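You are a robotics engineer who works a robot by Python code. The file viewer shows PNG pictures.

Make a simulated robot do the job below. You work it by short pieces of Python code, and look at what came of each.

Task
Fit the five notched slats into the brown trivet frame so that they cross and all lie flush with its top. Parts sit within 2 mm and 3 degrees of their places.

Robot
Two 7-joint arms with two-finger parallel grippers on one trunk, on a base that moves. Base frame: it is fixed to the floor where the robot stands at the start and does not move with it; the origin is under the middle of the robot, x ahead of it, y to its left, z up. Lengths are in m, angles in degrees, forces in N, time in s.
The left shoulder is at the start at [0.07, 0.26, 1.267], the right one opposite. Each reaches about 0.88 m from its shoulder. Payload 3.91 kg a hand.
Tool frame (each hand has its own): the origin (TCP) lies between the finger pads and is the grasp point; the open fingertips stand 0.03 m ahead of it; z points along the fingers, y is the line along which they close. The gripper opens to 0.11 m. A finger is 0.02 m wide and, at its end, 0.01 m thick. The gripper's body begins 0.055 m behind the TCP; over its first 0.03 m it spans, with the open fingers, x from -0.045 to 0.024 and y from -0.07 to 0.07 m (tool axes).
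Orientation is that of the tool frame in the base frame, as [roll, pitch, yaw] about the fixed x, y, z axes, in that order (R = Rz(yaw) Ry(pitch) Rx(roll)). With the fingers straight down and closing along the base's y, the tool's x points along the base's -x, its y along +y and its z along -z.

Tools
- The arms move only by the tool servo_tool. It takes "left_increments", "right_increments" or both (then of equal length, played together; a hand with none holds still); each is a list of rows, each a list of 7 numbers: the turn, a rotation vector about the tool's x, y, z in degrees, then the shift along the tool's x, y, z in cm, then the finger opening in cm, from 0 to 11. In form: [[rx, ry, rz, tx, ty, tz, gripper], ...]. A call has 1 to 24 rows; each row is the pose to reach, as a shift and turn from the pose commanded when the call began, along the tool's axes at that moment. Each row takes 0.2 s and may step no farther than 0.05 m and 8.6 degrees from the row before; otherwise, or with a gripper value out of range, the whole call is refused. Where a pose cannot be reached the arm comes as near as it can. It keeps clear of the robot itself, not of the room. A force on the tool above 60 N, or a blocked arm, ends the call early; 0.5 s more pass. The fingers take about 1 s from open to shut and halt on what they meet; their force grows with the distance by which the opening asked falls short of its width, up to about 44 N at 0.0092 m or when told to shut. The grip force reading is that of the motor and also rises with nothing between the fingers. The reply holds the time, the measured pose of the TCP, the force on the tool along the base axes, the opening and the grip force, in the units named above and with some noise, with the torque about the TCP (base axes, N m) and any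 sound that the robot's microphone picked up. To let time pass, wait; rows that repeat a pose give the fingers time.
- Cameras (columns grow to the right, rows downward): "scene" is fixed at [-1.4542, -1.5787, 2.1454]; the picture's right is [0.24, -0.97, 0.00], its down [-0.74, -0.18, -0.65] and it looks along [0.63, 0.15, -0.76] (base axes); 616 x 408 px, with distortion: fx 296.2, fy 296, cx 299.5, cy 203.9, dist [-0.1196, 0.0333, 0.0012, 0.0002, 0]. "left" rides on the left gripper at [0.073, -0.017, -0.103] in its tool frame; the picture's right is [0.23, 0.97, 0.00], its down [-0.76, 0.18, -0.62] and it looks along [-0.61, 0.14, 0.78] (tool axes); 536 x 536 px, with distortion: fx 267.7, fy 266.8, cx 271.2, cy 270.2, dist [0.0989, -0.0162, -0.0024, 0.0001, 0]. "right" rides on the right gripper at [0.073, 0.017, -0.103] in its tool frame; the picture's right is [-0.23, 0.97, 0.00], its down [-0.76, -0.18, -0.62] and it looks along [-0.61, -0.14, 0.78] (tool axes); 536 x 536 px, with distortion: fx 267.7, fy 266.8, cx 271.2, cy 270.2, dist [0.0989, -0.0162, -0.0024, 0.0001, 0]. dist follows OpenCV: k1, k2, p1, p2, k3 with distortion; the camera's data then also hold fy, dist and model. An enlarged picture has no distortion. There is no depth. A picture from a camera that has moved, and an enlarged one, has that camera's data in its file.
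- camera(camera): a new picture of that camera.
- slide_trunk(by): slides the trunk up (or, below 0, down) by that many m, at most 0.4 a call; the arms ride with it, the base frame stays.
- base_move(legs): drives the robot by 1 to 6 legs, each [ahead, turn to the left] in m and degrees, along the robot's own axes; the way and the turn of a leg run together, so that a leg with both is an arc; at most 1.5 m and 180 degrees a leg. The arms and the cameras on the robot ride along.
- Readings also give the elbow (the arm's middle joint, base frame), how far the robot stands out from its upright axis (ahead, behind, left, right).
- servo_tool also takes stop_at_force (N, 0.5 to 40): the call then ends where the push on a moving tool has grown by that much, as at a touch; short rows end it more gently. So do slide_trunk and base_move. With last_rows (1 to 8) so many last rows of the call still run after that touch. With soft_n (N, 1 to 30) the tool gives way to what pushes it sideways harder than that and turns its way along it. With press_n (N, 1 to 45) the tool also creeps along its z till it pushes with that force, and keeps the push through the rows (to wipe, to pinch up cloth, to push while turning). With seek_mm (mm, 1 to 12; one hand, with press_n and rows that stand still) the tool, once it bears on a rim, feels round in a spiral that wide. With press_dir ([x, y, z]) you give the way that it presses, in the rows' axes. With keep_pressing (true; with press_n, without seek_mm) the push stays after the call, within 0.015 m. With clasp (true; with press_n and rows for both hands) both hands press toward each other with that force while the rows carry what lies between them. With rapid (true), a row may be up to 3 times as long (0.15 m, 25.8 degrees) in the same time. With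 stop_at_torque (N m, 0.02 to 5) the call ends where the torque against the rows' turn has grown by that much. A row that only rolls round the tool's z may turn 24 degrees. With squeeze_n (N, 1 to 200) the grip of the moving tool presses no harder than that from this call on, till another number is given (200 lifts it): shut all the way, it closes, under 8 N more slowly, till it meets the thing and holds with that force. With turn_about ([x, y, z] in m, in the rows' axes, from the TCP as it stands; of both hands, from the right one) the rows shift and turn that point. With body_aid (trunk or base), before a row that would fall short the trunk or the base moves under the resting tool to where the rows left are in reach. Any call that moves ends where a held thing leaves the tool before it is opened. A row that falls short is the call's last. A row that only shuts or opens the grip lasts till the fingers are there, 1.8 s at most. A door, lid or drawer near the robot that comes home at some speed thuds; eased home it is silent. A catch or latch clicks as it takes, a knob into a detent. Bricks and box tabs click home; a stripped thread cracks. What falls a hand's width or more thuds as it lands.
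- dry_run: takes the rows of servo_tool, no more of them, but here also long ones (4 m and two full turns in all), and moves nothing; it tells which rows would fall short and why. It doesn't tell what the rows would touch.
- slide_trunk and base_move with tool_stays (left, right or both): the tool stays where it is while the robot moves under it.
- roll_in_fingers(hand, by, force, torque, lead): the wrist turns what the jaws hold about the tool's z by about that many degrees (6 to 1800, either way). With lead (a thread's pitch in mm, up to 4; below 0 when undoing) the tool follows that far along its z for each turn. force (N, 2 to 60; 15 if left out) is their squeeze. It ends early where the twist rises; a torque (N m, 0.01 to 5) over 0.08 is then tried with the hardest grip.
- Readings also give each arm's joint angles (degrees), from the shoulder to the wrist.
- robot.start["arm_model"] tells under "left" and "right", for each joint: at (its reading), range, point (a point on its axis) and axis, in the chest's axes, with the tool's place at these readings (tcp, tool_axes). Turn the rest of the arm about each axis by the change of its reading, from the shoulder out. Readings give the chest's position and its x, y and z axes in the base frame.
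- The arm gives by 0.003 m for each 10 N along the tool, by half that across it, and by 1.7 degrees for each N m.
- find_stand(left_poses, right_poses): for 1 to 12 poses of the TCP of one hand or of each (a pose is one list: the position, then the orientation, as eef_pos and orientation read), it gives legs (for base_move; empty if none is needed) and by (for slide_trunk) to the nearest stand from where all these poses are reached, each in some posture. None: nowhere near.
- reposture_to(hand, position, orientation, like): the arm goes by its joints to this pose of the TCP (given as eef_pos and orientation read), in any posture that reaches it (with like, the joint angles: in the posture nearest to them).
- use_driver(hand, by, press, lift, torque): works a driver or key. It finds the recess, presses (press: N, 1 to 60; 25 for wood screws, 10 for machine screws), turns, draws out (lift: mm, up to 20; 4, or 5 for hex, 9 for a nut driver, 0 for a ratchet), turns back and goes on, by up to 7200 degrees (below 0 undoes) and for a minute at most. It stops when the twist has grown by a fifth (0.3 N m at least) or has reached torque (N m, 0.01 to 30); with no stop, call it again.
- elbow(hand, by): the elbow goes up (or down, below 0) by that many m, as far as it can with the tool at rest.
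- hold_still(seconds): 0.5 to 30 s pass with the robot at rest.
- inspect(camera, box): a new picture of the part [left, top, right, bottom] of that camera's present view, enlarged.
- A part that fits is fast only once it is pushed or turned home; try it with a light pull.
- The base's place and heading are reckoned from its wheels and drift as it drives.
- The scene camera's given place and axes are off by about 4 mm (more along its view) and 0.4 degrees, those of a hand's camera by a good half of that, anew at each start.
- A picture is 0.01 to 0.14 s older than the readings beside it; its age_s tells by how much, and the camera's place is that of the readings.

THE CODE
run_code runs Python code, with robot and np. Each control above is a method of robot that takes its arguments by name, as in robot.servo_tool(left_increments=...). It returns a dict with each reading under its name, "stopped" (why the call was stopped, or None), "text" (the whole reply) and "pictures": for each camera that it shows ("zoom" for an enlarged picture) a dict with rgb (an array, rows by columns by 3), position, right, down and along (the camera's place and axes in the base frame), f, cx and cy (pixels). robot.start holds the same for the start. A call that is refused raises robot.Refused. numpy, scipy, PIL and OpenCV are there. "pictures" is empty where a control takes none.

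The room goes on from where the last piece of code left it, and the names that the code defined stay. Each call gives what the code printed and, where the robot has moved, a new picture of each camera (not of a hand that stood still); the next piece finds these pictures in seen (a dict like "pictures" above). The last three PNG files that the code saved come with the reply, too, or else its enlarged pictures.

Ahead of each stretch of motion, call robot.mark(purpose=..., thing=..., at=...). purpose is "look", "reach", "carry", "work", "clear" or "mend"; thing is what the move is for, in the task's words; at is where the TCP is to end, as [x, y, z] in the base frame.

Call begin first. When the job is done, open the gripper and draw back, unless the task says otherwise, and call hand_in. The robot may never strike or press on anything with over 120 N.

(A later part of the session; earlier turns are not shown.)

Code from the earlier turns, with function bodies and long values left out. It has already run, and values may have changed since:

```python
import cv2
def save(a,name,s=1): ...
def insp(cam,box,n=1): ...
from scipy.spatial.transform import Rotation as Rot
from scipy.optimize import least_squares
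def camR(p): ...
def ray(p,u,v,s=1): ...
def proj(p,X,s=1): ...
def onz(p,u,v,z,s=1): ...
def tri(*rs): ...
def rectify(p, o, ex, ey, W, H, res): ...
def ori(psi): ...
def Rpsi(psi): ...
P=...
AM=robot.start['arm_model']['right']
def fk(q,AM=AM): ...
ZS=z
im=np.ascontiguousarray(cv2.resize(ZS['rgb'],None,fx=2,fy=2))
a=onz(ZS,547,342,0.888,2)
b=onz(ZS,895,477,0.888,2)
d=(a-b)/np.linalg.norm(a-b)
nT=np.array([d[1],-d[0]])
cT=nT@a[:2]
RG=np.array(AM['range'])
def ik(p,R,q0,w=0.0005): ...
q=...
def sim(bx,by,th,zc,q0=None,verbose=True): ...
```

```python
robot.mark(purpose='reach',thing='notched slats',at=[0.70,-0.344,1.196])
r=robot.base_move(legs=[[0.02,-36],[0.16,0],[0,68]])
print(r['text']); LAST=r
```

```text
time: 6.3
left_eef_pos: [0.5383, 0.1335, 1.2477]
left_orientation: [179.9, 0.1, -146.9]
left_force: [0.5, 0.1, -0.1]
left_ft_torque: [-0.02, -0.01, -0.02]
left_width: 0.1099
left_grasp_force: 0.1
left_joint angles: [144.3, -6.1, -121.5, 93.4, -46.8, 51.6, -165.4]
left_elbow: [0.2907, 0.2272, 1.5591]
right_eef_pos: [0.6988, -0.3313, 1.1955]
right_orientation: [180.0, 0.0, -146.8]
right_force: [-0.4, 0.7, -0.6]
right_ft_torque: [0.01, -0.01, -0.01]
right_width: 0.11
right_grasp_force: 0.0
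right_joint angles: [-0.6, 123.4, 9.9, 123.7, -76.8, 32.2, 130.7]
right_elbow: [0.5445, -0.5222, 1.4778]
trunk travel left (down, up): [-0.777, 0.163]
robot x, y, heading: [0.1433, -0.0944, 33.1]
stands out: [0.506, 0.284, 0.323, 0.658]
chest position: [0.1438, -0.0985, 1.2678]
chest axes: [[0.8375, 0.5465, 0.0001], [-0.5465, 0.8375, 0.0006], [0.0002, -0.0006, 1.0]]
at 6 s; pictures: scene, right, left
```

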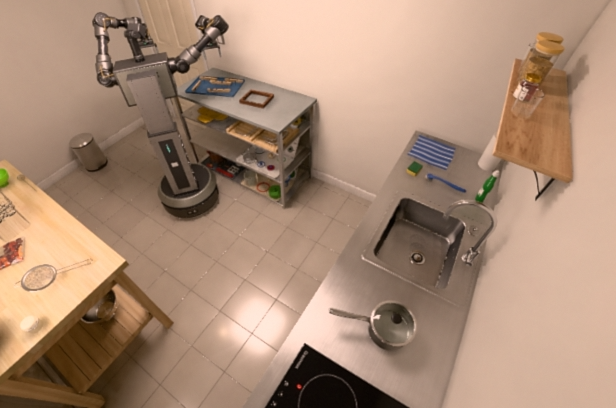

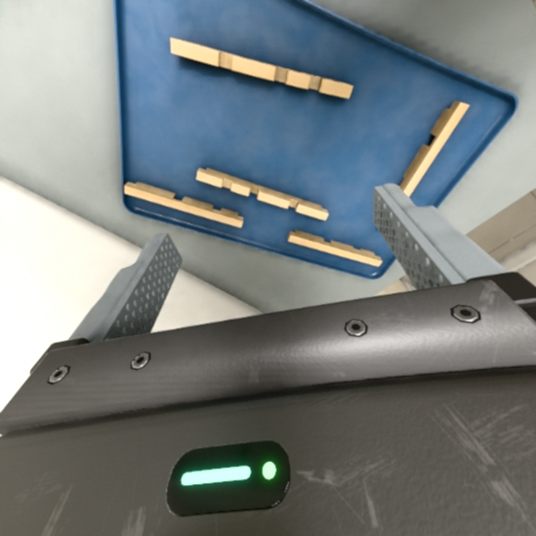

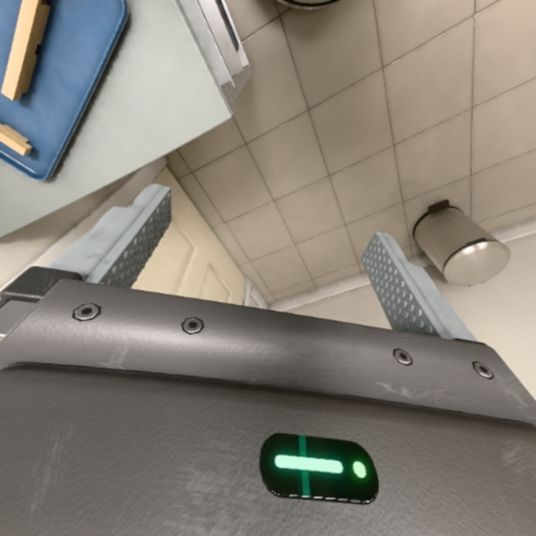

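```python
import time
def hires(cam='right',box=(0,0,536,350),tile=150,F=1000.):
    x0,y0,x1,y1=box
    nx=int(np.ceil((x1-x0-tile)/(tile*0.88)))+1; ny=int(np.ceil((y1-y0-tile)/(tile*0.88)))+1
    zs=[]
    for x in np.linspace(x0,x1-tile,max(nx,1)):
        for y in np.linspace(y0,y1-tile,max(ny,1)):
            zs.append(robot.inspect(camera=cam,box=[int(x),int(y),int(x)+tile,int(y)+tile])['pictures']['zoom'])
    W=int(2*F);H=int(1.35*F);cx=F;cy=F
    acc=np.zeros((H,W,3),np.float32);wt=np.zeros((H,W),np.float32)
    for z in zs:
        s=F/z['f'];M=np.array([[s,0,cx-s*z['cx']],[0,s,cy-s*z['cy']]])
        h,w=z['rgb'].shape[:2]
        wm=np.minimum.outer(np.minimum(np.arange(h),np.arange(h)[::-1]),np.minimum(np.arange(w),np.arange(w)[::-1])).clip(0,60).astype(np.float32)
        ww=cv2.warpAffine(wm,M,(W,H));acc+=cv2.warpAffine(z['rgb'].astype(np.float32),M,(W,H),flags=cv2.INTER_CUBIC,borderMode=cv2.BORDER_REPLICATE)*ww[...,None];wt+=ww
    out=dict(rgb=(acc/np.maximum(wt,1e-6)[...,None]).clip(0,255).astype(np.uint8),f=F,cx=cx,cy=cy,valid=wt>3)
    for k in ('position','right','down','along'): out[k]=np.mean([z[k] for z in zs],0)
    out['sd']=(np.std([z['position'] for z in zs],0),np.std([z['right'] for z in zs],0)); out['tiles']=zs
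    return out
t=time.time();H0=hires();print(time.time()-t,H0['sd'],len(H0['tiles']),H0['position'],[ (z['f'],z['cx'],z['cy']) for z in H0['tiles']])
save(H0['rgb'],'a.png')
ZA=insp('scene',[182,68,248,112],4); save(ZA['rgb'],'b.png',2)
r=robot.camera(camera='right');print(r.keys(),r['text'])
```

```text
18.246065139770508 (array([0., 0., 0.]), array([0., 0., 0.])) 12 [ 0.6267 -0.3604  1.2981] [(1038.6, 967.6, 963.4), (998.9, 943.3, 604.1), (977.9, 923.5, 250.0), (997.3, 511.3, 941.8), (980.8, 511.1, 604.7), (960.6, 506.2, 250.5), (994.2, 51.6, 938.9), (977.9, 51.6, 603.8), (960.6, 55.4, 250.5), (1035.2, -407.8, 962.1), (998.3, -395.6, 604.3), (975.8, -385.8, 250.0)]
dict_keys(['stopped', 'text', 'taken', 'pictures']) taken
at 6 s; pictures: a.png, b.png
```

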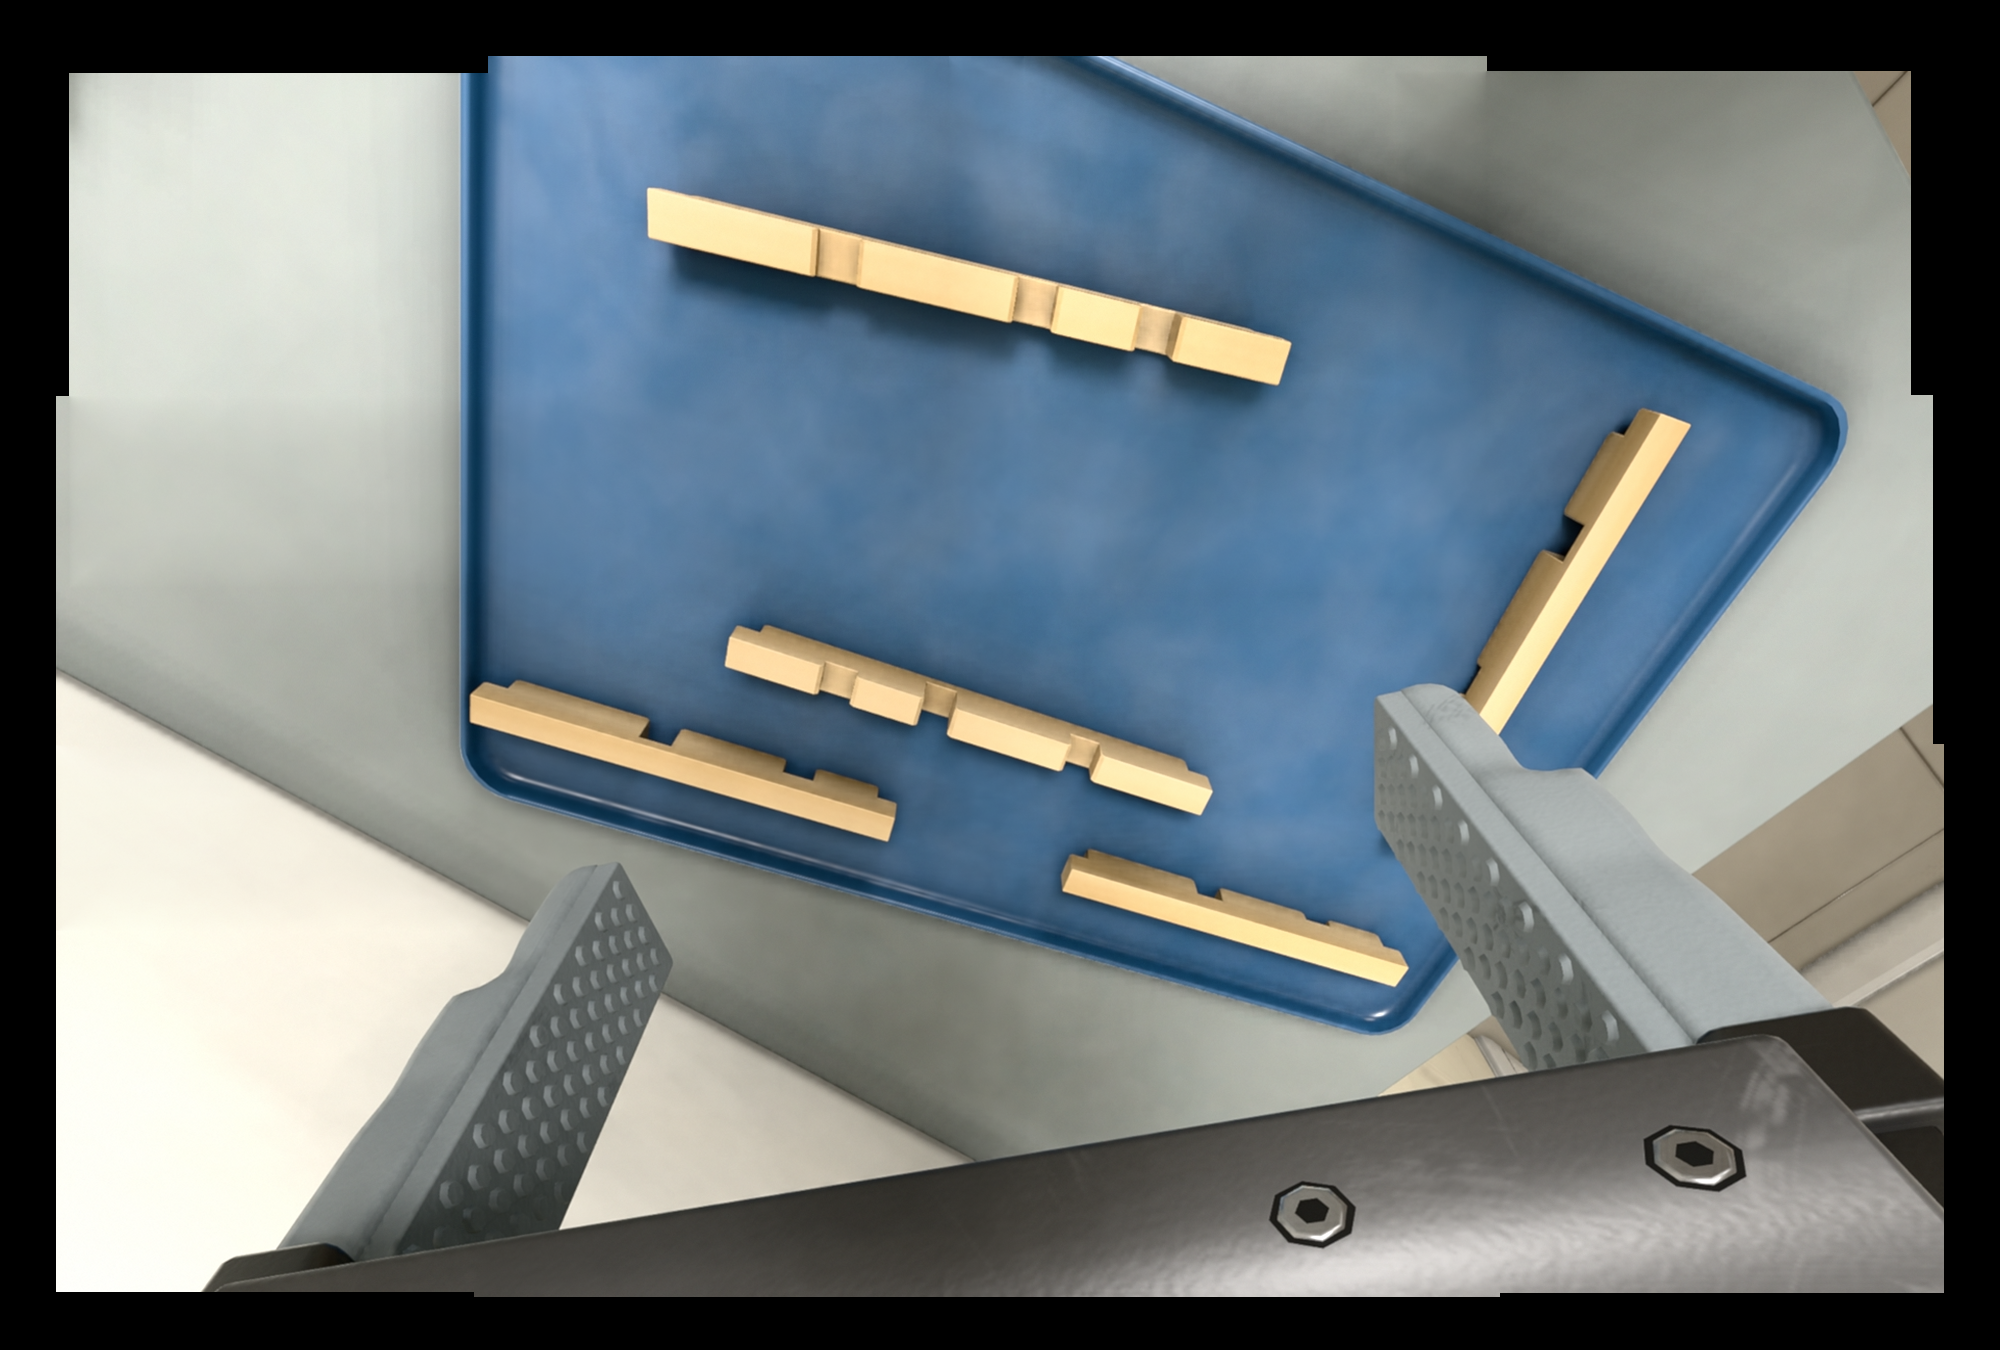

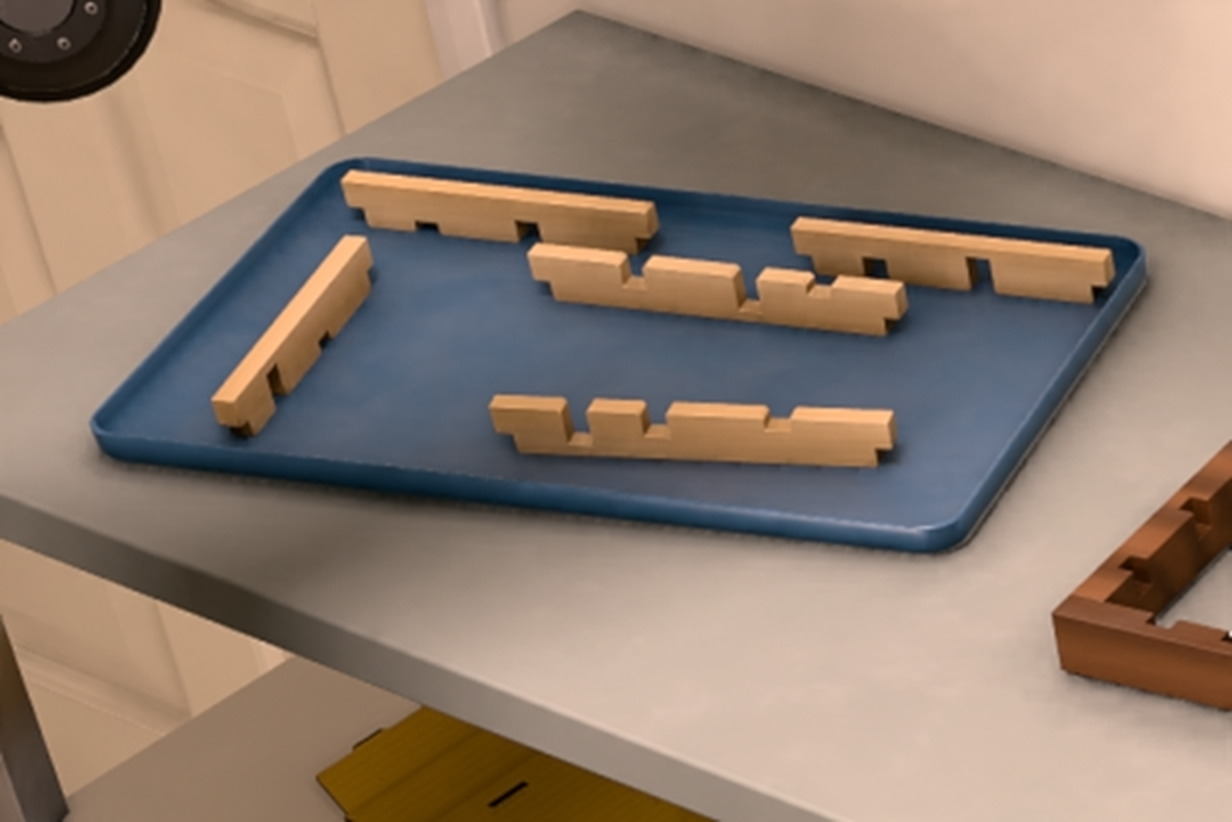

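```python
from scipy.ndimage import map_coordinates, gaussian_filter
G=dict(LL=0.198,LU=0.169,T=0.012,H=0.024,TH=0.014,TL=0.009,NW=0.0128,CH=0.0015,p1=0.0565,p2=0.017,p3=-0.0445,q1=0.041,q2=-0.0165,
       FX=0.218,FY=0.189,IX=0.182,IY=0.153,FH=0.028,PW=0.013,PD=0.009,PH=0.014)
DEP=dict(L1=(18,12,6),L2=(6,18,12),U1=(18,6),U2=(6,12),U3=(12,18))
def slat_model(n,G):
    low=n[0]=='L';h=(G['LL'] if low else G['LU'])/2;H=G['H'];w=G['NW']/2;c=G['CH'];t=G['T']/2
    ns=list(zip([G['p1'],G['p2'],G['p3']] if low else [G['q1'],G['q2']],[d/24*H for d in DEP[n]]))
    pr=[(h,0)]
    if low:
        for x,d in ns: pr+=[(x+w+c,0),(x+w,-c),(x+w,-d),(x-w,-d),(x-w,-c),(x-w-c,0)]
    pr+=[(-h,0),(-h,-G['TH']),(-h+G['TL'],-G['TH']),(-h+G['TL'],-H)]
    if not low:
        for x,d in ns[::-1]: pr+=[(x-w-c,-H),(x-w,-H+c),(x-w,-H+d),(x+w,-H+d),(x+w,-H+c),(x+w+c,-H)]
    pr+=[(h-G['TL'],-H),(h-G['TL'],-G['TH']),(h,-G['TH'])]
    E=[]
    for i,(x,z) in enumerate(pr):
        x2,z2=pr[(i+1)%len(pr)]
        E+=[((x,t,z),(x2,t,z2)),((x,-t,z),(x2,-t,z2)),((x,t,z),(x,-t,z))]
    B=[((h-G['TL'],-t,-G['TH']),(h,t,0)),((-h,-t,-G['TH']),(-h+G['TL'],t,0))]
    xs=h-G['TL']
    for x,d in ns:
        B.append(((x+w+c,-t,-H),(xs,t,0)));xs=x-w-c
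        zr=(-H,-c) if low else (-H+c,0)
        B.append(((x+w,-t,zr[0]),(x+w+2*c,t,zr[1])));B.append(((x-w-2*c,-t,zr[0]),(x-w,t,zr[1])))
        B.append(((x-w-c,-t,-H if low else -H+d),(x+w+c,t,-d if low else 0)))
    B.append(((-h+G['TL'],-t,-H),(xs,t,0)))
    return np.array(E),np.array(B)
def frame_model(G):
    X,Y,x,y=G['FX']/2,G['FY']/2,G['IX']/2,G['IY']/2;w=G['PW']/2;d=G['PD'];H=G['FH'];ph=G['PH']
    ps=[G['p1'],G['p2'],G['p3']];qs=[G['q1'],G['q2']]
    E=[];B=[]
    o=[(X,Y),(-X,Y),(-X,-Y),(X,-Y)]
    for i in range(4):
        a,b=o[i],o[(i+1)%4];E+=[(a+(0,),b+(0,)),(a+(0,),a+(-H,))]
    for sg in (1,-1):
        for cs,l,m,M,L,sw in ((ps,x,y,Y,X,False),(qs,y,x,X,Y,True)):
            f=lambda u,v,z:(sg*v,u,z) if sw else (u,sg*v,z)
            u=l;bb=[(f(-L,m+d,-H),f(L,M,0)),(f(-L,m,-H),f(L,M,-ph))]
            for c in cs:
                E+=[(f(u,m,0),f(c+w,m,0)),(f(c+w,m,0),f(c+w,m+d,0)),(f(c+w,m+d,0),f(c-w,m+d,0)),(f(c-w,m+d,0),f(c-w,m,0)),
                    (f(c+w,m,0),f(c+w,m,-ph)),(f(c-w,m,0),f(c-w,m,-ph)),(f(c+w,m,-ph),f(c-w,m,-ph))]
                bb.append((f(c+w,m,-H),f(u,M,0)));u=c-w
            E.append((f(u,m,0),f(-l,m,0)));bb.append((f(-l,m,-H),f(u,M,0)))
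            B+=[(np.minimum(a,b),np.maximum(a,b)) for a,b in bb]
    return np.array(E),np.array(B)
def model(n,G): return frame_model(G) if n=='F' else slat_model(n,G)
def hit(o,Pts,B,eps=5e-5):
    d=Pts-o;d=np.where(abs(d)<1e-12,1e-12,d)
    t1=(B[None,:,0]+eps-o)/d[:,None];t2=(B[None,:,1]-eps-o)/d[:,None]
    tn=np.minimum(t1,t2).max(2);tf=np.maximum(t1,t2).min(2)
    return ((tn<tf)&(tn<1)&(tf>0)).any(1)
def T4(x,y,z,yaw,rx=0,ry=0):
    T=np.eye(4);T[:3,:3]=Rot.from_euler('xyz',[rx,ry,yaw],degrees=True).as_matrix();T[:3,3]=x,y,z;return T
def ap(T,X): return np.asarray(X)@T[:3,:3].T+T[:3,3]
inv=np.linalg.inv
def Tcam(p):
    T=np.eye(4);T[:3,:3]=camR(p);T[:3,3]=p['position'];return T
def pc(p,Xc): return Xc[...,:2]/Xc[...,2:]*p['f']+[p['cx'],p['cy']]
def samples(p,n,Tco,G,occ=(),step=8,mask=None):
    # Tco: object in camera; occ: list of (boxes, T in camera)
    E,B=model(n,G);Ec=ap(Tco,E);idx=[];ss=[]
    for i,(a,b) in enumerate(Ec):
        if min(a[2],b[2])<0.01: L=1500
        else: L=np.linalg.norm(pc(p,a)-pc(p,b))
        if L<9: continue
        k=int(min(max(L/step,2),120));m=min(4/L,.3)
        for s in np.linspace(m,1-m,k): idx.append(i);ss.append(s)
    idx=np.array(idx);ss=np.array(ss);X=Ec[idx,0]*(1-ss[:,None])+Ec[idx,1]*ss[:,None]
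    ok=X[:,2]>0.02
    for Bx,T in [(B,Tco)]+list(occ):
        Ti=inv(T);ok&=~hit(Ti[:3,3],ap(Ti,X),Bx)
    uv=pc(p,X);h,w=p['rgb'].shape[:2];ok&=(uv[:,0]>8)&(uv[:,0]<w-9)&(uv[:,1]>8)&(uv[:,1]<h-9)
    idx,ss,uv,X=idx[ok],ss[ok],uv[ok],X[ok]
    ok=np.ones(len(idx),bool)
    for m in (p.get('valid2'),mask):
        if m is not None: ok&=m[uv[:,1].astype(int),uv[:,0].astype(int)]
    idx,ss,uv,X=idx[ok],ss[ok],uv[ok],X[ok]
    dd=Ec[idx,1]-Ec[idx,0];tg=pc(p,X+dd/np.linalg.norm(dd,axis=1)[:,None]*1e-4)-uv;tg/=np.linalg.norm(tg,axis=1)[:,None]
    return idx,ss,uv,np.c_[-tg[:,1],tg[:,0]]
def measure(p,n,Tco,G,R=6,occ=(),thr=3.5,mask=None):
    if 'sm' not in p:
        p['sm']=cv2.GaussianBlur(p['rgb'].astype(np.float32),(0,0),0.7)
        if 'valid' in p: p['valid2']=cv2.erode(p['valid'].astype(np.uint8),np.ones((21,21)))>0
    idx,ss,uv,nr=samples(p,n,Tco,G,occ,mask=mask)
    if len(idx)==0: return dict(idx=idx,ss=ss,uv=uv,nr=nr,st=ss)
    # drop samples with a near parallel neighbour edge
    D=uv[None]-uv[:,None];dn=abs((D*nr[:,None]).sum(2));dt=abs(D[...,0]*nr[:,None,1]-D[...,1]*nr[:,None,0])
    near=np.where((idx[None]!=idx[:,None])&(dt<7)&(abs(nr@nr.T)>0.9)&(dn>0.05),dn,99).min(1)
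    k=np.arange(-R-1,R+1.01,0.5);tg=np.c_[nr[:,1],-nr[:,0]];pr=0
    for a in (-2,-1,0,1,2):
        Q=(uv[:,None]+k[None,:,None]*nr[:,None]+a*tg[:,None]).astype(np.float32)
        pr=pr+cv2.remap(p['sm'],Q[...,0],Q[...,1],cv2.INTER_LINEAR)/5
    g=np.linalg.norm(pr[:,2:]-pr[:,:-2],axis=2);kk=k[1:-1]
    gm=g*(abs(kk)[None]<=np.maximum(near[:,None]*0.6,2 if R<=6 else R))
    j=gm[:,1:-1].argmax(1)+1;ar=np.arange(len(j));a,b,c=g[ar,j-1],g[ar,j],g[ar,j+1]
    off=kk[j]+0.5*np.clip(0.5*(a-c)/(a-2*b+c-1e-9),-1,1)
    ok=(b>thr)&(b>=a)&(b>=c)&((near>4)|(R>6))
    return dict(idx=idx[ok],ss=ss[ok],uv=(uv+nr*off[:,None])[ok],nr=nr[ok],st=b[ok])
def resid(p,E,Tco,m):
    X=E[m['idx'],0]*(1-m['ss'][:,None])+E[m['idx'],1]*m['ss'][:,None]
    return ((pc(p,ap(Tco,X))-m['uv'])*m['nr']).sum(1)
def draw(p,items,G,im=None,occ=(),col=(255,0,0)):
    im=p['rgb'].copy() if im is None else im
    for n,T in items:
        uv=samples(p,n,T,G,occ,step=3)[2]
        for u,v in uv.round().astype(int): im[v,u]=col;
    return im
# rough corners
cn=dict(L1=[(1291,342),(1278,385),(647,188),(648,237)],L2=[(729,637),(725,666),(1212,792),(1201,815)],U3=[(893,816),(888,841),(470,696),(471,721)],U2=[(1408,968),(1396,987),(1066,868),(1061,889)])
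for z in (0.905,0.912):
  for n,c in cn.items():
    X=np.array([onz(H0,u,v,z) for u,v in c]);d=X[:2].mean(0)-X[2:].mean(0)
    print(n,X.mean(0),np.linalg.norm(d),np.degrees(np.arctan2(d[1],d[0])),np.linalg.norm(X[0]-X[1]))
print(onz(H0,1676,420,0.912),onz(H0,1495,712,0.912))
```

```text
L1 [ 0.6494 -0.3589  0.905 ] 0.2075348076782908 98.980728160837 0.012363591778109952
L2 [ 0.7899 -0.3098  0.905 ] 0.20787584649254068 -88.59054937955935 0.011932507773109122
U3 [ 0.8486 -0.4196  0.905 ] 0.17618067138803029 91.74033180112849 0.012791506118091656
U2 [ 0.8416 -0.1606  0.905 ] 0.17880972334403294 91.34123317486105 0.012147872469686393
L1 [ 0.649 -0.359  0.912] 0.2038391992993845 98.98072816083699 0.012143431151178555
L2 [ 0.787  -0.3107  0.912 ] 0.20417416517621464 -88.59054937955932 0.011720023533954167
U3 [ 0.8446 -0.4186  0.912 ] 0.1730433915617362 91.74033180112845 0.012563725546159305
U2 [ 0.8378 -0.1641  0.912 ] 0.175625627532768 91.34123317486102 0.011931553193960607
[ 0.602  -0.1257  0.912 ] [ 0.7085 -0.1185  0.912 ]
at 6 s; pictures: none, as the robot has not moved
```

```python
def Ttool(r):
    T=np.eye(4);T[:3,:3]=Rot.from_euler('xyz',r['right_orientation'],degrees=True).as_matrix();T[:3,3]=r['right_eef_pos'];return T
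def Tp(x,y,z,psi):
    T=np.eye(4);T[:3,:3]=Rpsi(psi);T[:3,3]=x,y,z;return T
def row(T0,T,g):
    D=inv(T0)@T;return list(map(float,np.r_[np.degrees(Rot.from_matrix(D[:3,:3]).as_rotvec()),D[:3,3]*100,g]))
T0=Ttool(LAST)
seq=[(0.65,-0.37,1.02,279),(0.65,-0.37,0.93,279),(0.6,-0.73,1.0,261),(0.6,-0.73,0.93,261),(0.78,-0.31,1.0,271),(0.78,-0.31,0.93,271),(0.66,-0.5,1.02,355),(0.54,-0.72,1.0,441),(0.54,-0.72,0.93,441),(0.69,-0.12,1.0,364),(0.69,-0.12,0.93,364),(0.59,-0.67,0.93,351),(0.84,-0.16,1.0,271),(0.84,-0.16,0.93,271),(0.59,-0.71,0.93,351),(0.84,-0.41,0.93,271),(0.57,-0.77,0.93,351)]
r=robot.dry_run(right_increments=[row(T0,Tp(*s),4) for s in seq]);print(r['text'])
Cc=np.array(LAST['chest position']);Rc=np.array(LAST['chest axes']).T
for q0 in ([70,90,-90,120,-60,0,60],LAST['right_joint angles']):
    print(ik(Rc.T@(np.array(seq[0][:3])-Cc),Rc.T@Rpsi(279),np.array(q0,float)))
```

```text
Traceback (most recent call last):
  File "code13", line 9, in <module>
    r=robot.dry_run(right_increments=[row(T0,Tp(*s),4) for s in seq]);print(r['text'])
Refused: row 15 goes too far
at 6 s; pictures: scene
```

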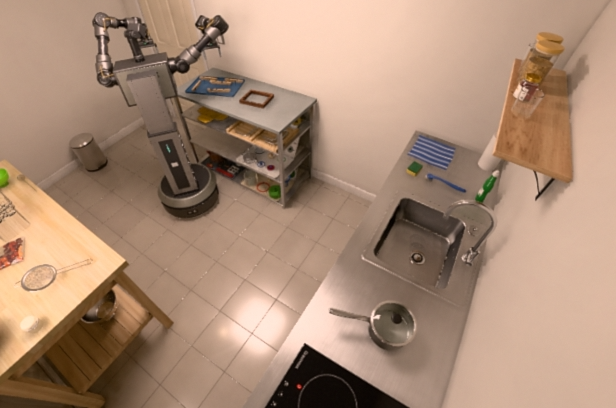

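```python
r=robot.dry_run(right_increments=[row(T0,Tp(*s),4) for s in seq[:14]]);print(r['text'])
Cc=np.array(LAST['chest position']);Rc=np.array(LAST['chest axes']).T
for q0 in ([70,90,-90,120,-60,0,60],LAST['right_joint angles']):
    print(ik(Rc.T@(np.array(seq[0][:3])-Cc),Rc.T@Rpsi(279),np.array(q0,float)))
```

```text
right hand would fall short: row 8, 9, 10 (row 8: joint 5, 7 at its end (1 is at the shoulder); short by 0.009 m and 12.0 degrees; another posture of the arm reaches the last pose; with body_aid the robot looks for a place from which the rows are in reach)
(array([ 23.1089,  97.0608, -25.0783, 136.2656, -84.    ,   3.1694,  67.6696]), np.float64(0.005862971355218022))
(array([  2.6932, 108.0106, -17.6758, 135.963 , -66.9795,   2.2635,  67.3154]), np.float64(0.001060482600284173))
at 6 s; pictures: scene
```

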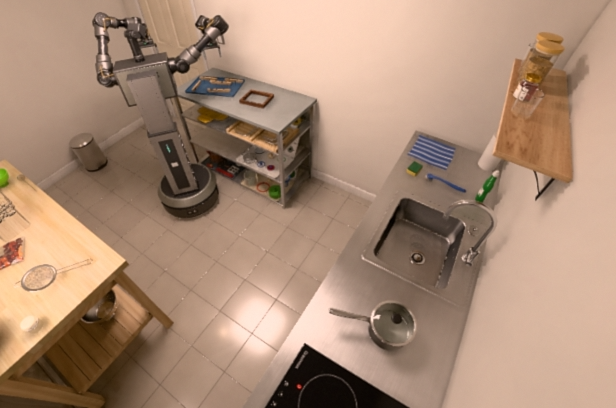

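```python
seq=[(0.65,-0.37,1.02,279),(0.65,-0.37,0.93,279),(0.6,-0.73,1.0,261),(0.6,-0.73,0.93,261),(0.69,-0.5,1.0,355),(0.78,-0.31,1.0,451),(0.78,-0.31,0.93,451),(0.66,-0.5,1.0,355),(0.54,-0.72,1.0,261),(0.54,-0.72,0.93,261),(0.69,-0.12,1.0,364),(0.69,-0.12,0.93,364),(0.59,-0.67,0.93,351),(0.84,-0.16,0.95,271)]
for k in (14,13):
    try:
        r=robot.dry_run(right_increments=[row(T0,Tp(*s),4) for s in seq[:k]]);print(k,r['text']);break
    except robot.Refused as e: print(e)
r=robot.dry_run(right_increments=[row(T0,Tp(*s),4) for s in [seq[0],(0.59,-0.67,0.93,351),(0.84,-0.16,1.0,271),(0.84,-0.16,0.93,271),(0.59,-0.71,0.93,351),(0.84,-0.42,0.93,271),(0.57,-0.77,0.93,351)]]);print(r['text'])
```

```text
14 right hand would fall short: row 6, 7, 8, 9, 10, 11 (row 6: joint 5, 7 at its end (1 is at the shoulder); short by 0.054 m and 68.0 degrees; another posture of the arm reaches the last pose; with body_aid the robot looks for a place from which the rows are in reach)
every row is in reach
at 6 s; pictures: scene
```

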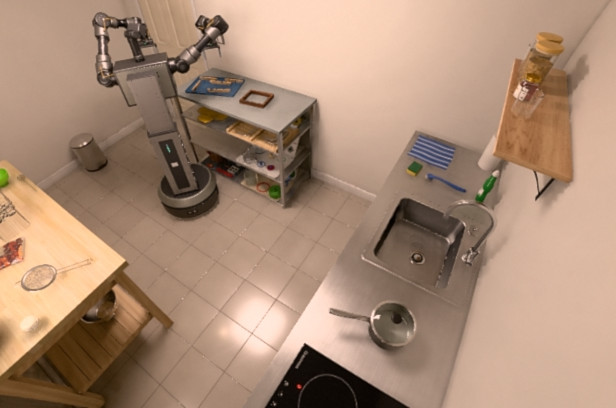

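```python
def rowu(T0,psi0,s,g):
    rr=row(T0,Tp(*s),g);rr[:3]=[0,0,-(s[3]-psi0)];return rr
s1=[(0.65,-0.37,1.02,279),(0.65,-0.37,0.93,279),(0.6,-0.73,1.0,261),(0.6,-0.73,0.93,261),(0.78,-0.31,1.0,271),(0.78,-0.31,0.93,271),(0.66,-0.5,1.02,355),(0.54,-0.72,1.0,441),(0.54,-0.72,0.93,441),(0.69,-0.12,1.0,364),(0.69,-0.12,0.93,364),(0.59,-0.67,0.93,351)]
for s_ in (s1,seq[:13]):
    try: print(robot.dry_run(right_increments=[rowu(T0,213.2,s,4) for s in s_])['text'])
    except robot.Refused as e: print(e)
```

```text
every row is in reach
every row is in reach
at 6 s; pictures: scene
```

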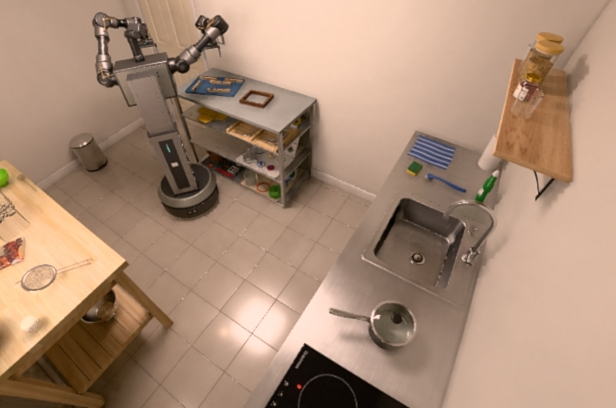

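```python
PSI=213.2
def state(r=None):
    global PSI
    T=Ttool(r or LAST);a=np.degrees(np.arctan2(T[1,0],T[0,0]));a+=360*round((PSI-a)/360);return np.r_[T[:3,3],a]
def brief(r):
    print('t',r['time'],'stop',r['stopped'],'pos',r['right_eef_pos'],'ori',r['right_orientation'],'F',r['right_force'],'M',r['right_ft_torque'],'w',r['right_width'],r['right_grasp_force'],'q',r['right_joint angles'],'chest',r['chest position'])
    for l in r['text'].split('\n'):
        if not l.startswith(('left_','right_e','right_o','right_f','right_w','right_g','right_j','time','trunk t','robot x','stands','chest')): print('  >',l)
def plan(pts,g,g0=None,vmax=0.04,wmax=8.2,tilt=None,nmin=2,corner=3):
    W=np.array([state()]+[list(p) for p in pts],float)
    for _ in range(corner if len(W)>2 else 0):
        N=[W[0]]
        for i in range(len(W)-1):
            if i>0:N.append(.75*W[i]+.25*W[i+1])
            if i<len(W)-2:N.append(.25*W[i]+.75*W[i+1])
        N.append(W[-1]);W=np.array(N)
    d=np.diff(W,axis=0);c=np.r_[0,np.cumsum(np.maximum(np.linalg.norm(d[:,:3],axis=1)/vmax,abs(d[:,3])/wmax)+1e-9)]
    n=nmin
    while True:
        v=np.ones(n)
        if n>2: v[0]=.55;v[-1]=.45
        if c[-1]/v.sum()<=1:break
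        n+=1
    ss=np.cumsum(v)/v.sum();T0=Ttool(LAST);rows=[]
    e0=Rot.from_matrix(Rpsi(W[0,3]).T@T0[:3,:3]).as_rotvec();e1=np.zeros(3) if tilt is None else np.radians(np.r_[tilt,0])
    for s in ss:
        w=[np.interp(s*c[-1],c,W[:,k]) for k in range(4)];T=Tp(*w)
        T[:3,:3]=T[:3,:3]@Rot.from_rotvec(e0*(1-s)+e1*s).as_matrix()
        gg=g if g0 is None else g0+(g-g0)*np.clip((s-0.25)/0.5,0,1)
        rr=row(T0,T,gg);rv=np.array(rr[:3]);want=-(w[3]-W[0,3])
        if abs(rv[2]-want)>180: rv=rv*(1-360/np.linalg.norm(rv));rr[:3]=map(float,rv)
        rows.append(rr)
    return rows,W[-1,3]
def servo(rows,**k):
    global LAST
    LAST=robot.servo_tool(right_increments=rows,**k);brief(LAST);return LAST
def go(pts,g,g0=None,vmax=0.04,tilt=None,nmin=2,wmax=8.2,**k):
    global PSI
    rows,ps=plan(pts,g,g0,vmax,wmax,tilt,nmin);assert len(rows)<=24,len(rows)
    r=servo(rows,**k);PSI=ps;return r
H0['tool']=Ttool(LAST)
u=np.array([np.cos(np.radians(99)),np.sin(np.radians(99))]);g=np.array([0.6485,-0.359])-0.006*u
robot.mark(purpose='reach',thing='first long slat',at=[*g,1.005])
go([(*g,1.005,279)],3.6,g0=11)
H1=hires();H1['tool']=Ttool(LAST);save(H1['rgb'],'a.png');print(H1['tiles'][0]['age_s'])
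```

```text
t 8.8 stop None pos [0.6469, -0.3637, 1.0046] ori [179.9, -0.2, -81.0] F [0.5, 0.0, 0.1] M [-0.02, 0.02, 0.01] w 0.0357 0.0 q [-2.9, 106.5, -14.1, 136.3, -66.6, -0.4, 68.6] chest [0.144, -0.0982, 1.2684]
  > right joints allow a turn about the tool's z of: [100.0, -240.0]
0.015
at 9 s; pictures: scene, right, a.png
```

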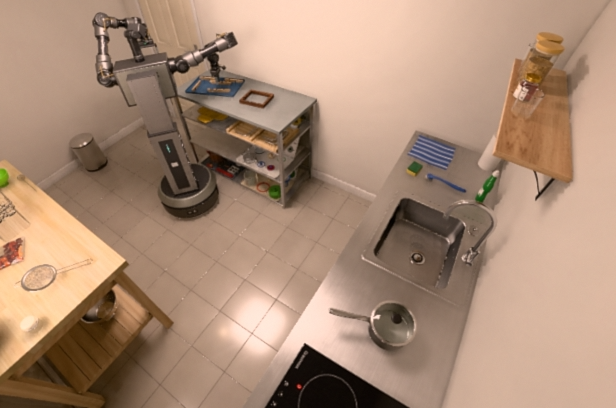

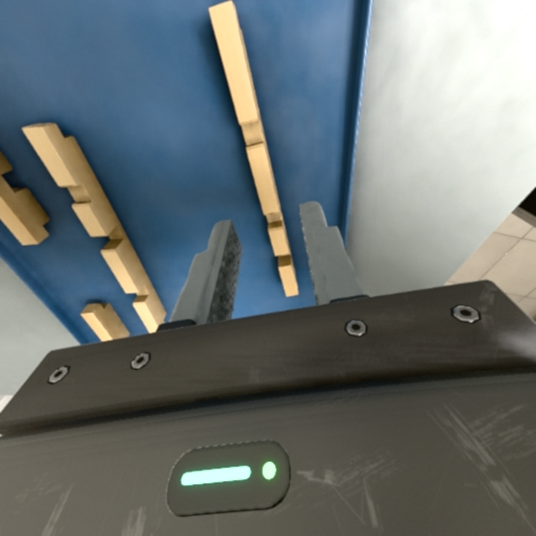

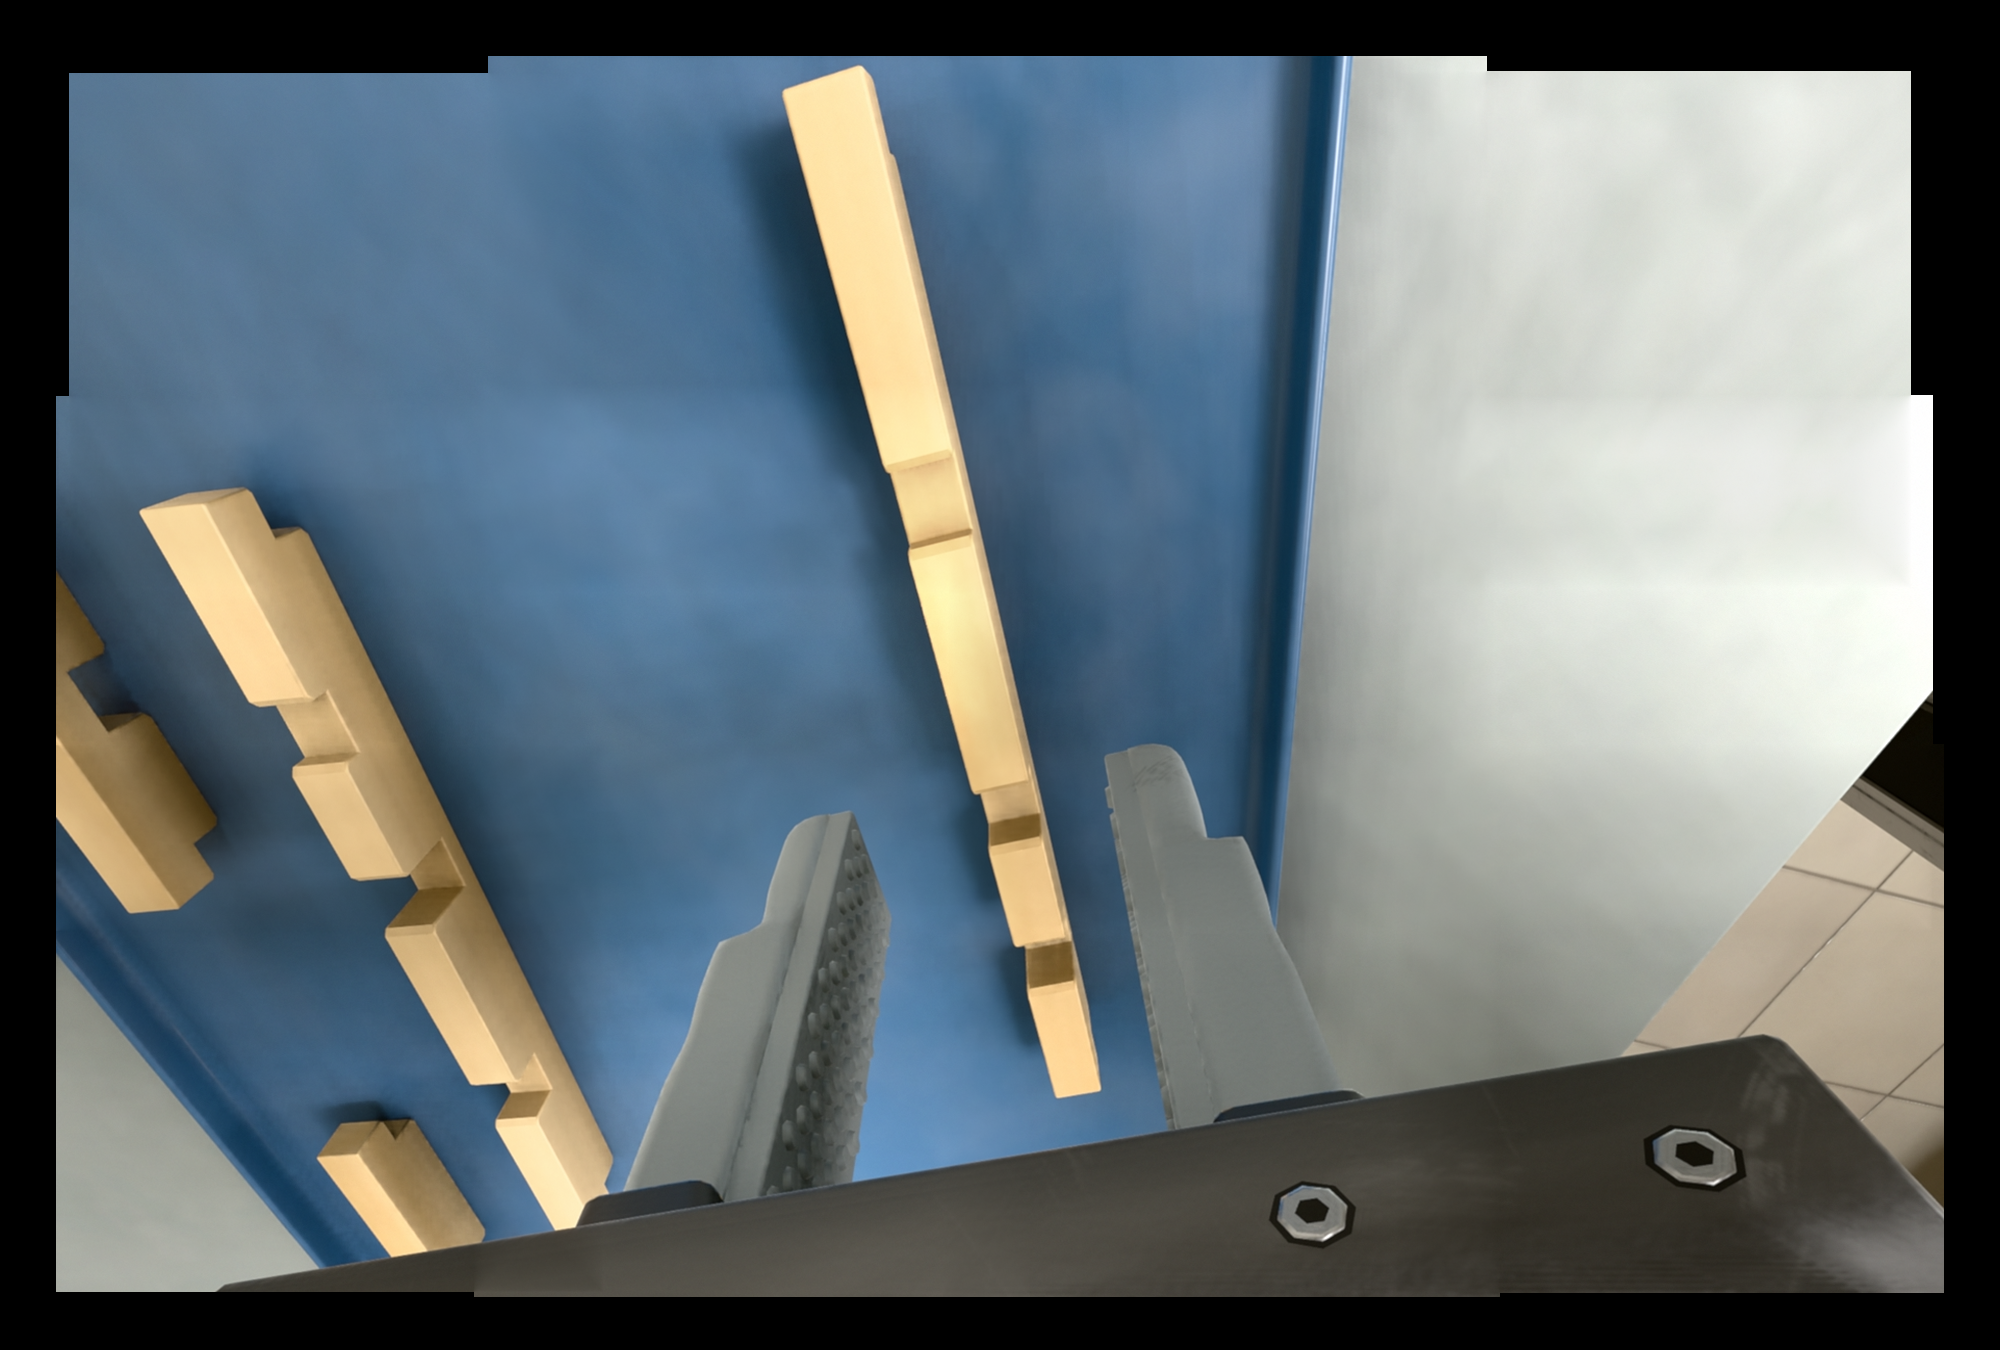

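```python
for a,b in [((647,188),(862,67)),((648,237),(783,93)),((1291,342),(1101,1090)),((1278,385),(1057,1098)),((729,637),(204,504)),((725,666),(140,512)),((888,841),(130,912)),((1061,889),(318,1158))]:
    print(tri(ray(H0,*a),ray(H1,*b)))
Xa=inv(H0['tool'])@Tcam(H0);Xb=inv(H1['tool'])@Tcam(H1);Xc_=inv(Ttool(robot.start))@Tcam(robot.start['pictures']['right'])
for X in (Xa,Xb,Xc_): print(X[:3,3],Rot.from_matrix(X[:3,:3]).as_euler('xyz',degrees=True))
```

```text
(array([ 0.6574, -0.4545,  0.9357]), [np.float64(0.4), np.float64(0.4)])
(array([ 0.6682, -0.4528,  0.9353]), [np.float64(0.1), np.float64(0.1)])
(array([ 0.6276, -0.2615,  0.9207]), [np.float64(0.6), np.float64(0.6)])
(array([ 0.6391, -0.2596,  0.9208]), [np.float64(0.4), np.float64(0.4)])
(array([ 0.7781, -0.4107,  0.9238]), [np.float64(1.0), np.float64(1.0)])
(array([ 0.7896, -0.4102,  0.9236]), [np.float64(1.0), np.float64(1.0)])
(array([ 0.8423, -0.3317,  0.9213]), [np.float64(0.7), np.float64(0.7)])
(array([ 0.8384, -0.2536,  0.9229]), [np.float64(0.8), np.float64(0.8)])
[ 0.0763  0.0151 -0.1026] [-38.5021   0.0874 103.2265]
[ 0.0743  0.0171 -0.1018] [-38.5718   0.0213 103.0014]
[ 0.0728  0.0139 -0.1024] [-38.4417  -0.1764 103.0424]
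at 9 s; pictures: none, as the robot has not moved
```

```python
print(LAST['pictures'].keys())
for p in [seen['right'],H1]+list(LAST['pictures'].values())+[robot.camera(camera='right')['pictures']['right'] for i in range(3)]+[robot.inspect(camera='right',box=[100,100,300,300])['pictures']['zoom']]:
    print(p['position'],p['right'],p['along'],p.get('age_s'))
print(LAST['text'])
t,R,_=fk(LAST['right_joint angles']);Cc=np.array(LAST['chest position']);Rc=np.array(LAST['chest axes']).T;print(Cc+Rc@t,Rot.from_matrix(Rc@R).as_euler('xyz',degrees=True),g)
```

```text
dict_keys([])
[ 0.6418 -0.4394  1.1067] [-0.9975  0.0698  0.0013] [ 0.0423  0.6191 -0.7842] 0.015
[ 0.6418 -0.4394  1.1067] [-0.9975  0.0698  0.0013] [ 0.0423  0.6191 -0.7842] None
[ 0.6418 -0.4394  1.1067] [-0.9975  0.0698  0.0013] [ 0.0423  0.6191 -0.7842] 0.015
[ 0.6418 -0.4394  1.1067] [-0.9975  0.0698  0.0013] [ 0.0423  0.6191 -0.7842] 0.015
[ 0.6418 -0.4394  1.1067] [-0.9975  0.0698  0.0013] [ 0.0423  0.6191 -0.7842] 0.015
[ 0.6418 -0.4394  1.1067] [-0.9975  0.0698  0.0013] [ 0.0423  0.6191 -0.7842] 0.015
time: 8.8
left_eef_pos: [0.5387, 0.134, 1.2473]
left_orientation: [-180.0, 0.1, -146.9]
left_force: [0.2, -0.8, 0.9]
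left_ft_torque: [0.0, 0.03, -0.02]
left_width: 0.1099
left_grasp_force: 0.0
left_joint angles: [144.3, -6.1, -121.5, 93.3, -46.8, 51.6, -165.4]
left_elbow: [0.2907, 0.2272, 1.5591]
right_eef_pos: [0.6469, -0.3637, 1.0046]
right_orientation: [179.9, -0.2, -81.0]
right_force: [0.5, 0.0, 0.1]
right_ft_torque: [-0.02, 0.02, 0.01]
right_width: 0.0357
right_grasp_force: 0.0
right_joint angles: [-2.9, 106.5, -14.1, 136.3, -66.6, -0.4, 68.6]
right_elbow: [0.573, -0.5624, 1.3665]
right joints allow a turn about the tool's z of: [100.0, -240.0]
trunk travel left (down, up): [-0.777, 0.163]
robot x, y, heading: [0.1433, -0.0944, 33.1]
stands out: [0.507, 0.284, 0.323, 0.706]
chest position: [0.144, -0.0982, 1.2684]
chest axes: [[0.8378, 0.5459, -0.0002], [-0.5459, 0.8378, 0.0002], [0.0003, -0.0001, 1.0]]
[ 0.647  -0.3638  1.0064] [179.8675  -0.1513 -80.9497] [ 0.6494 -0.3649]
at 9 s; pictures: 074_zoom.png
```

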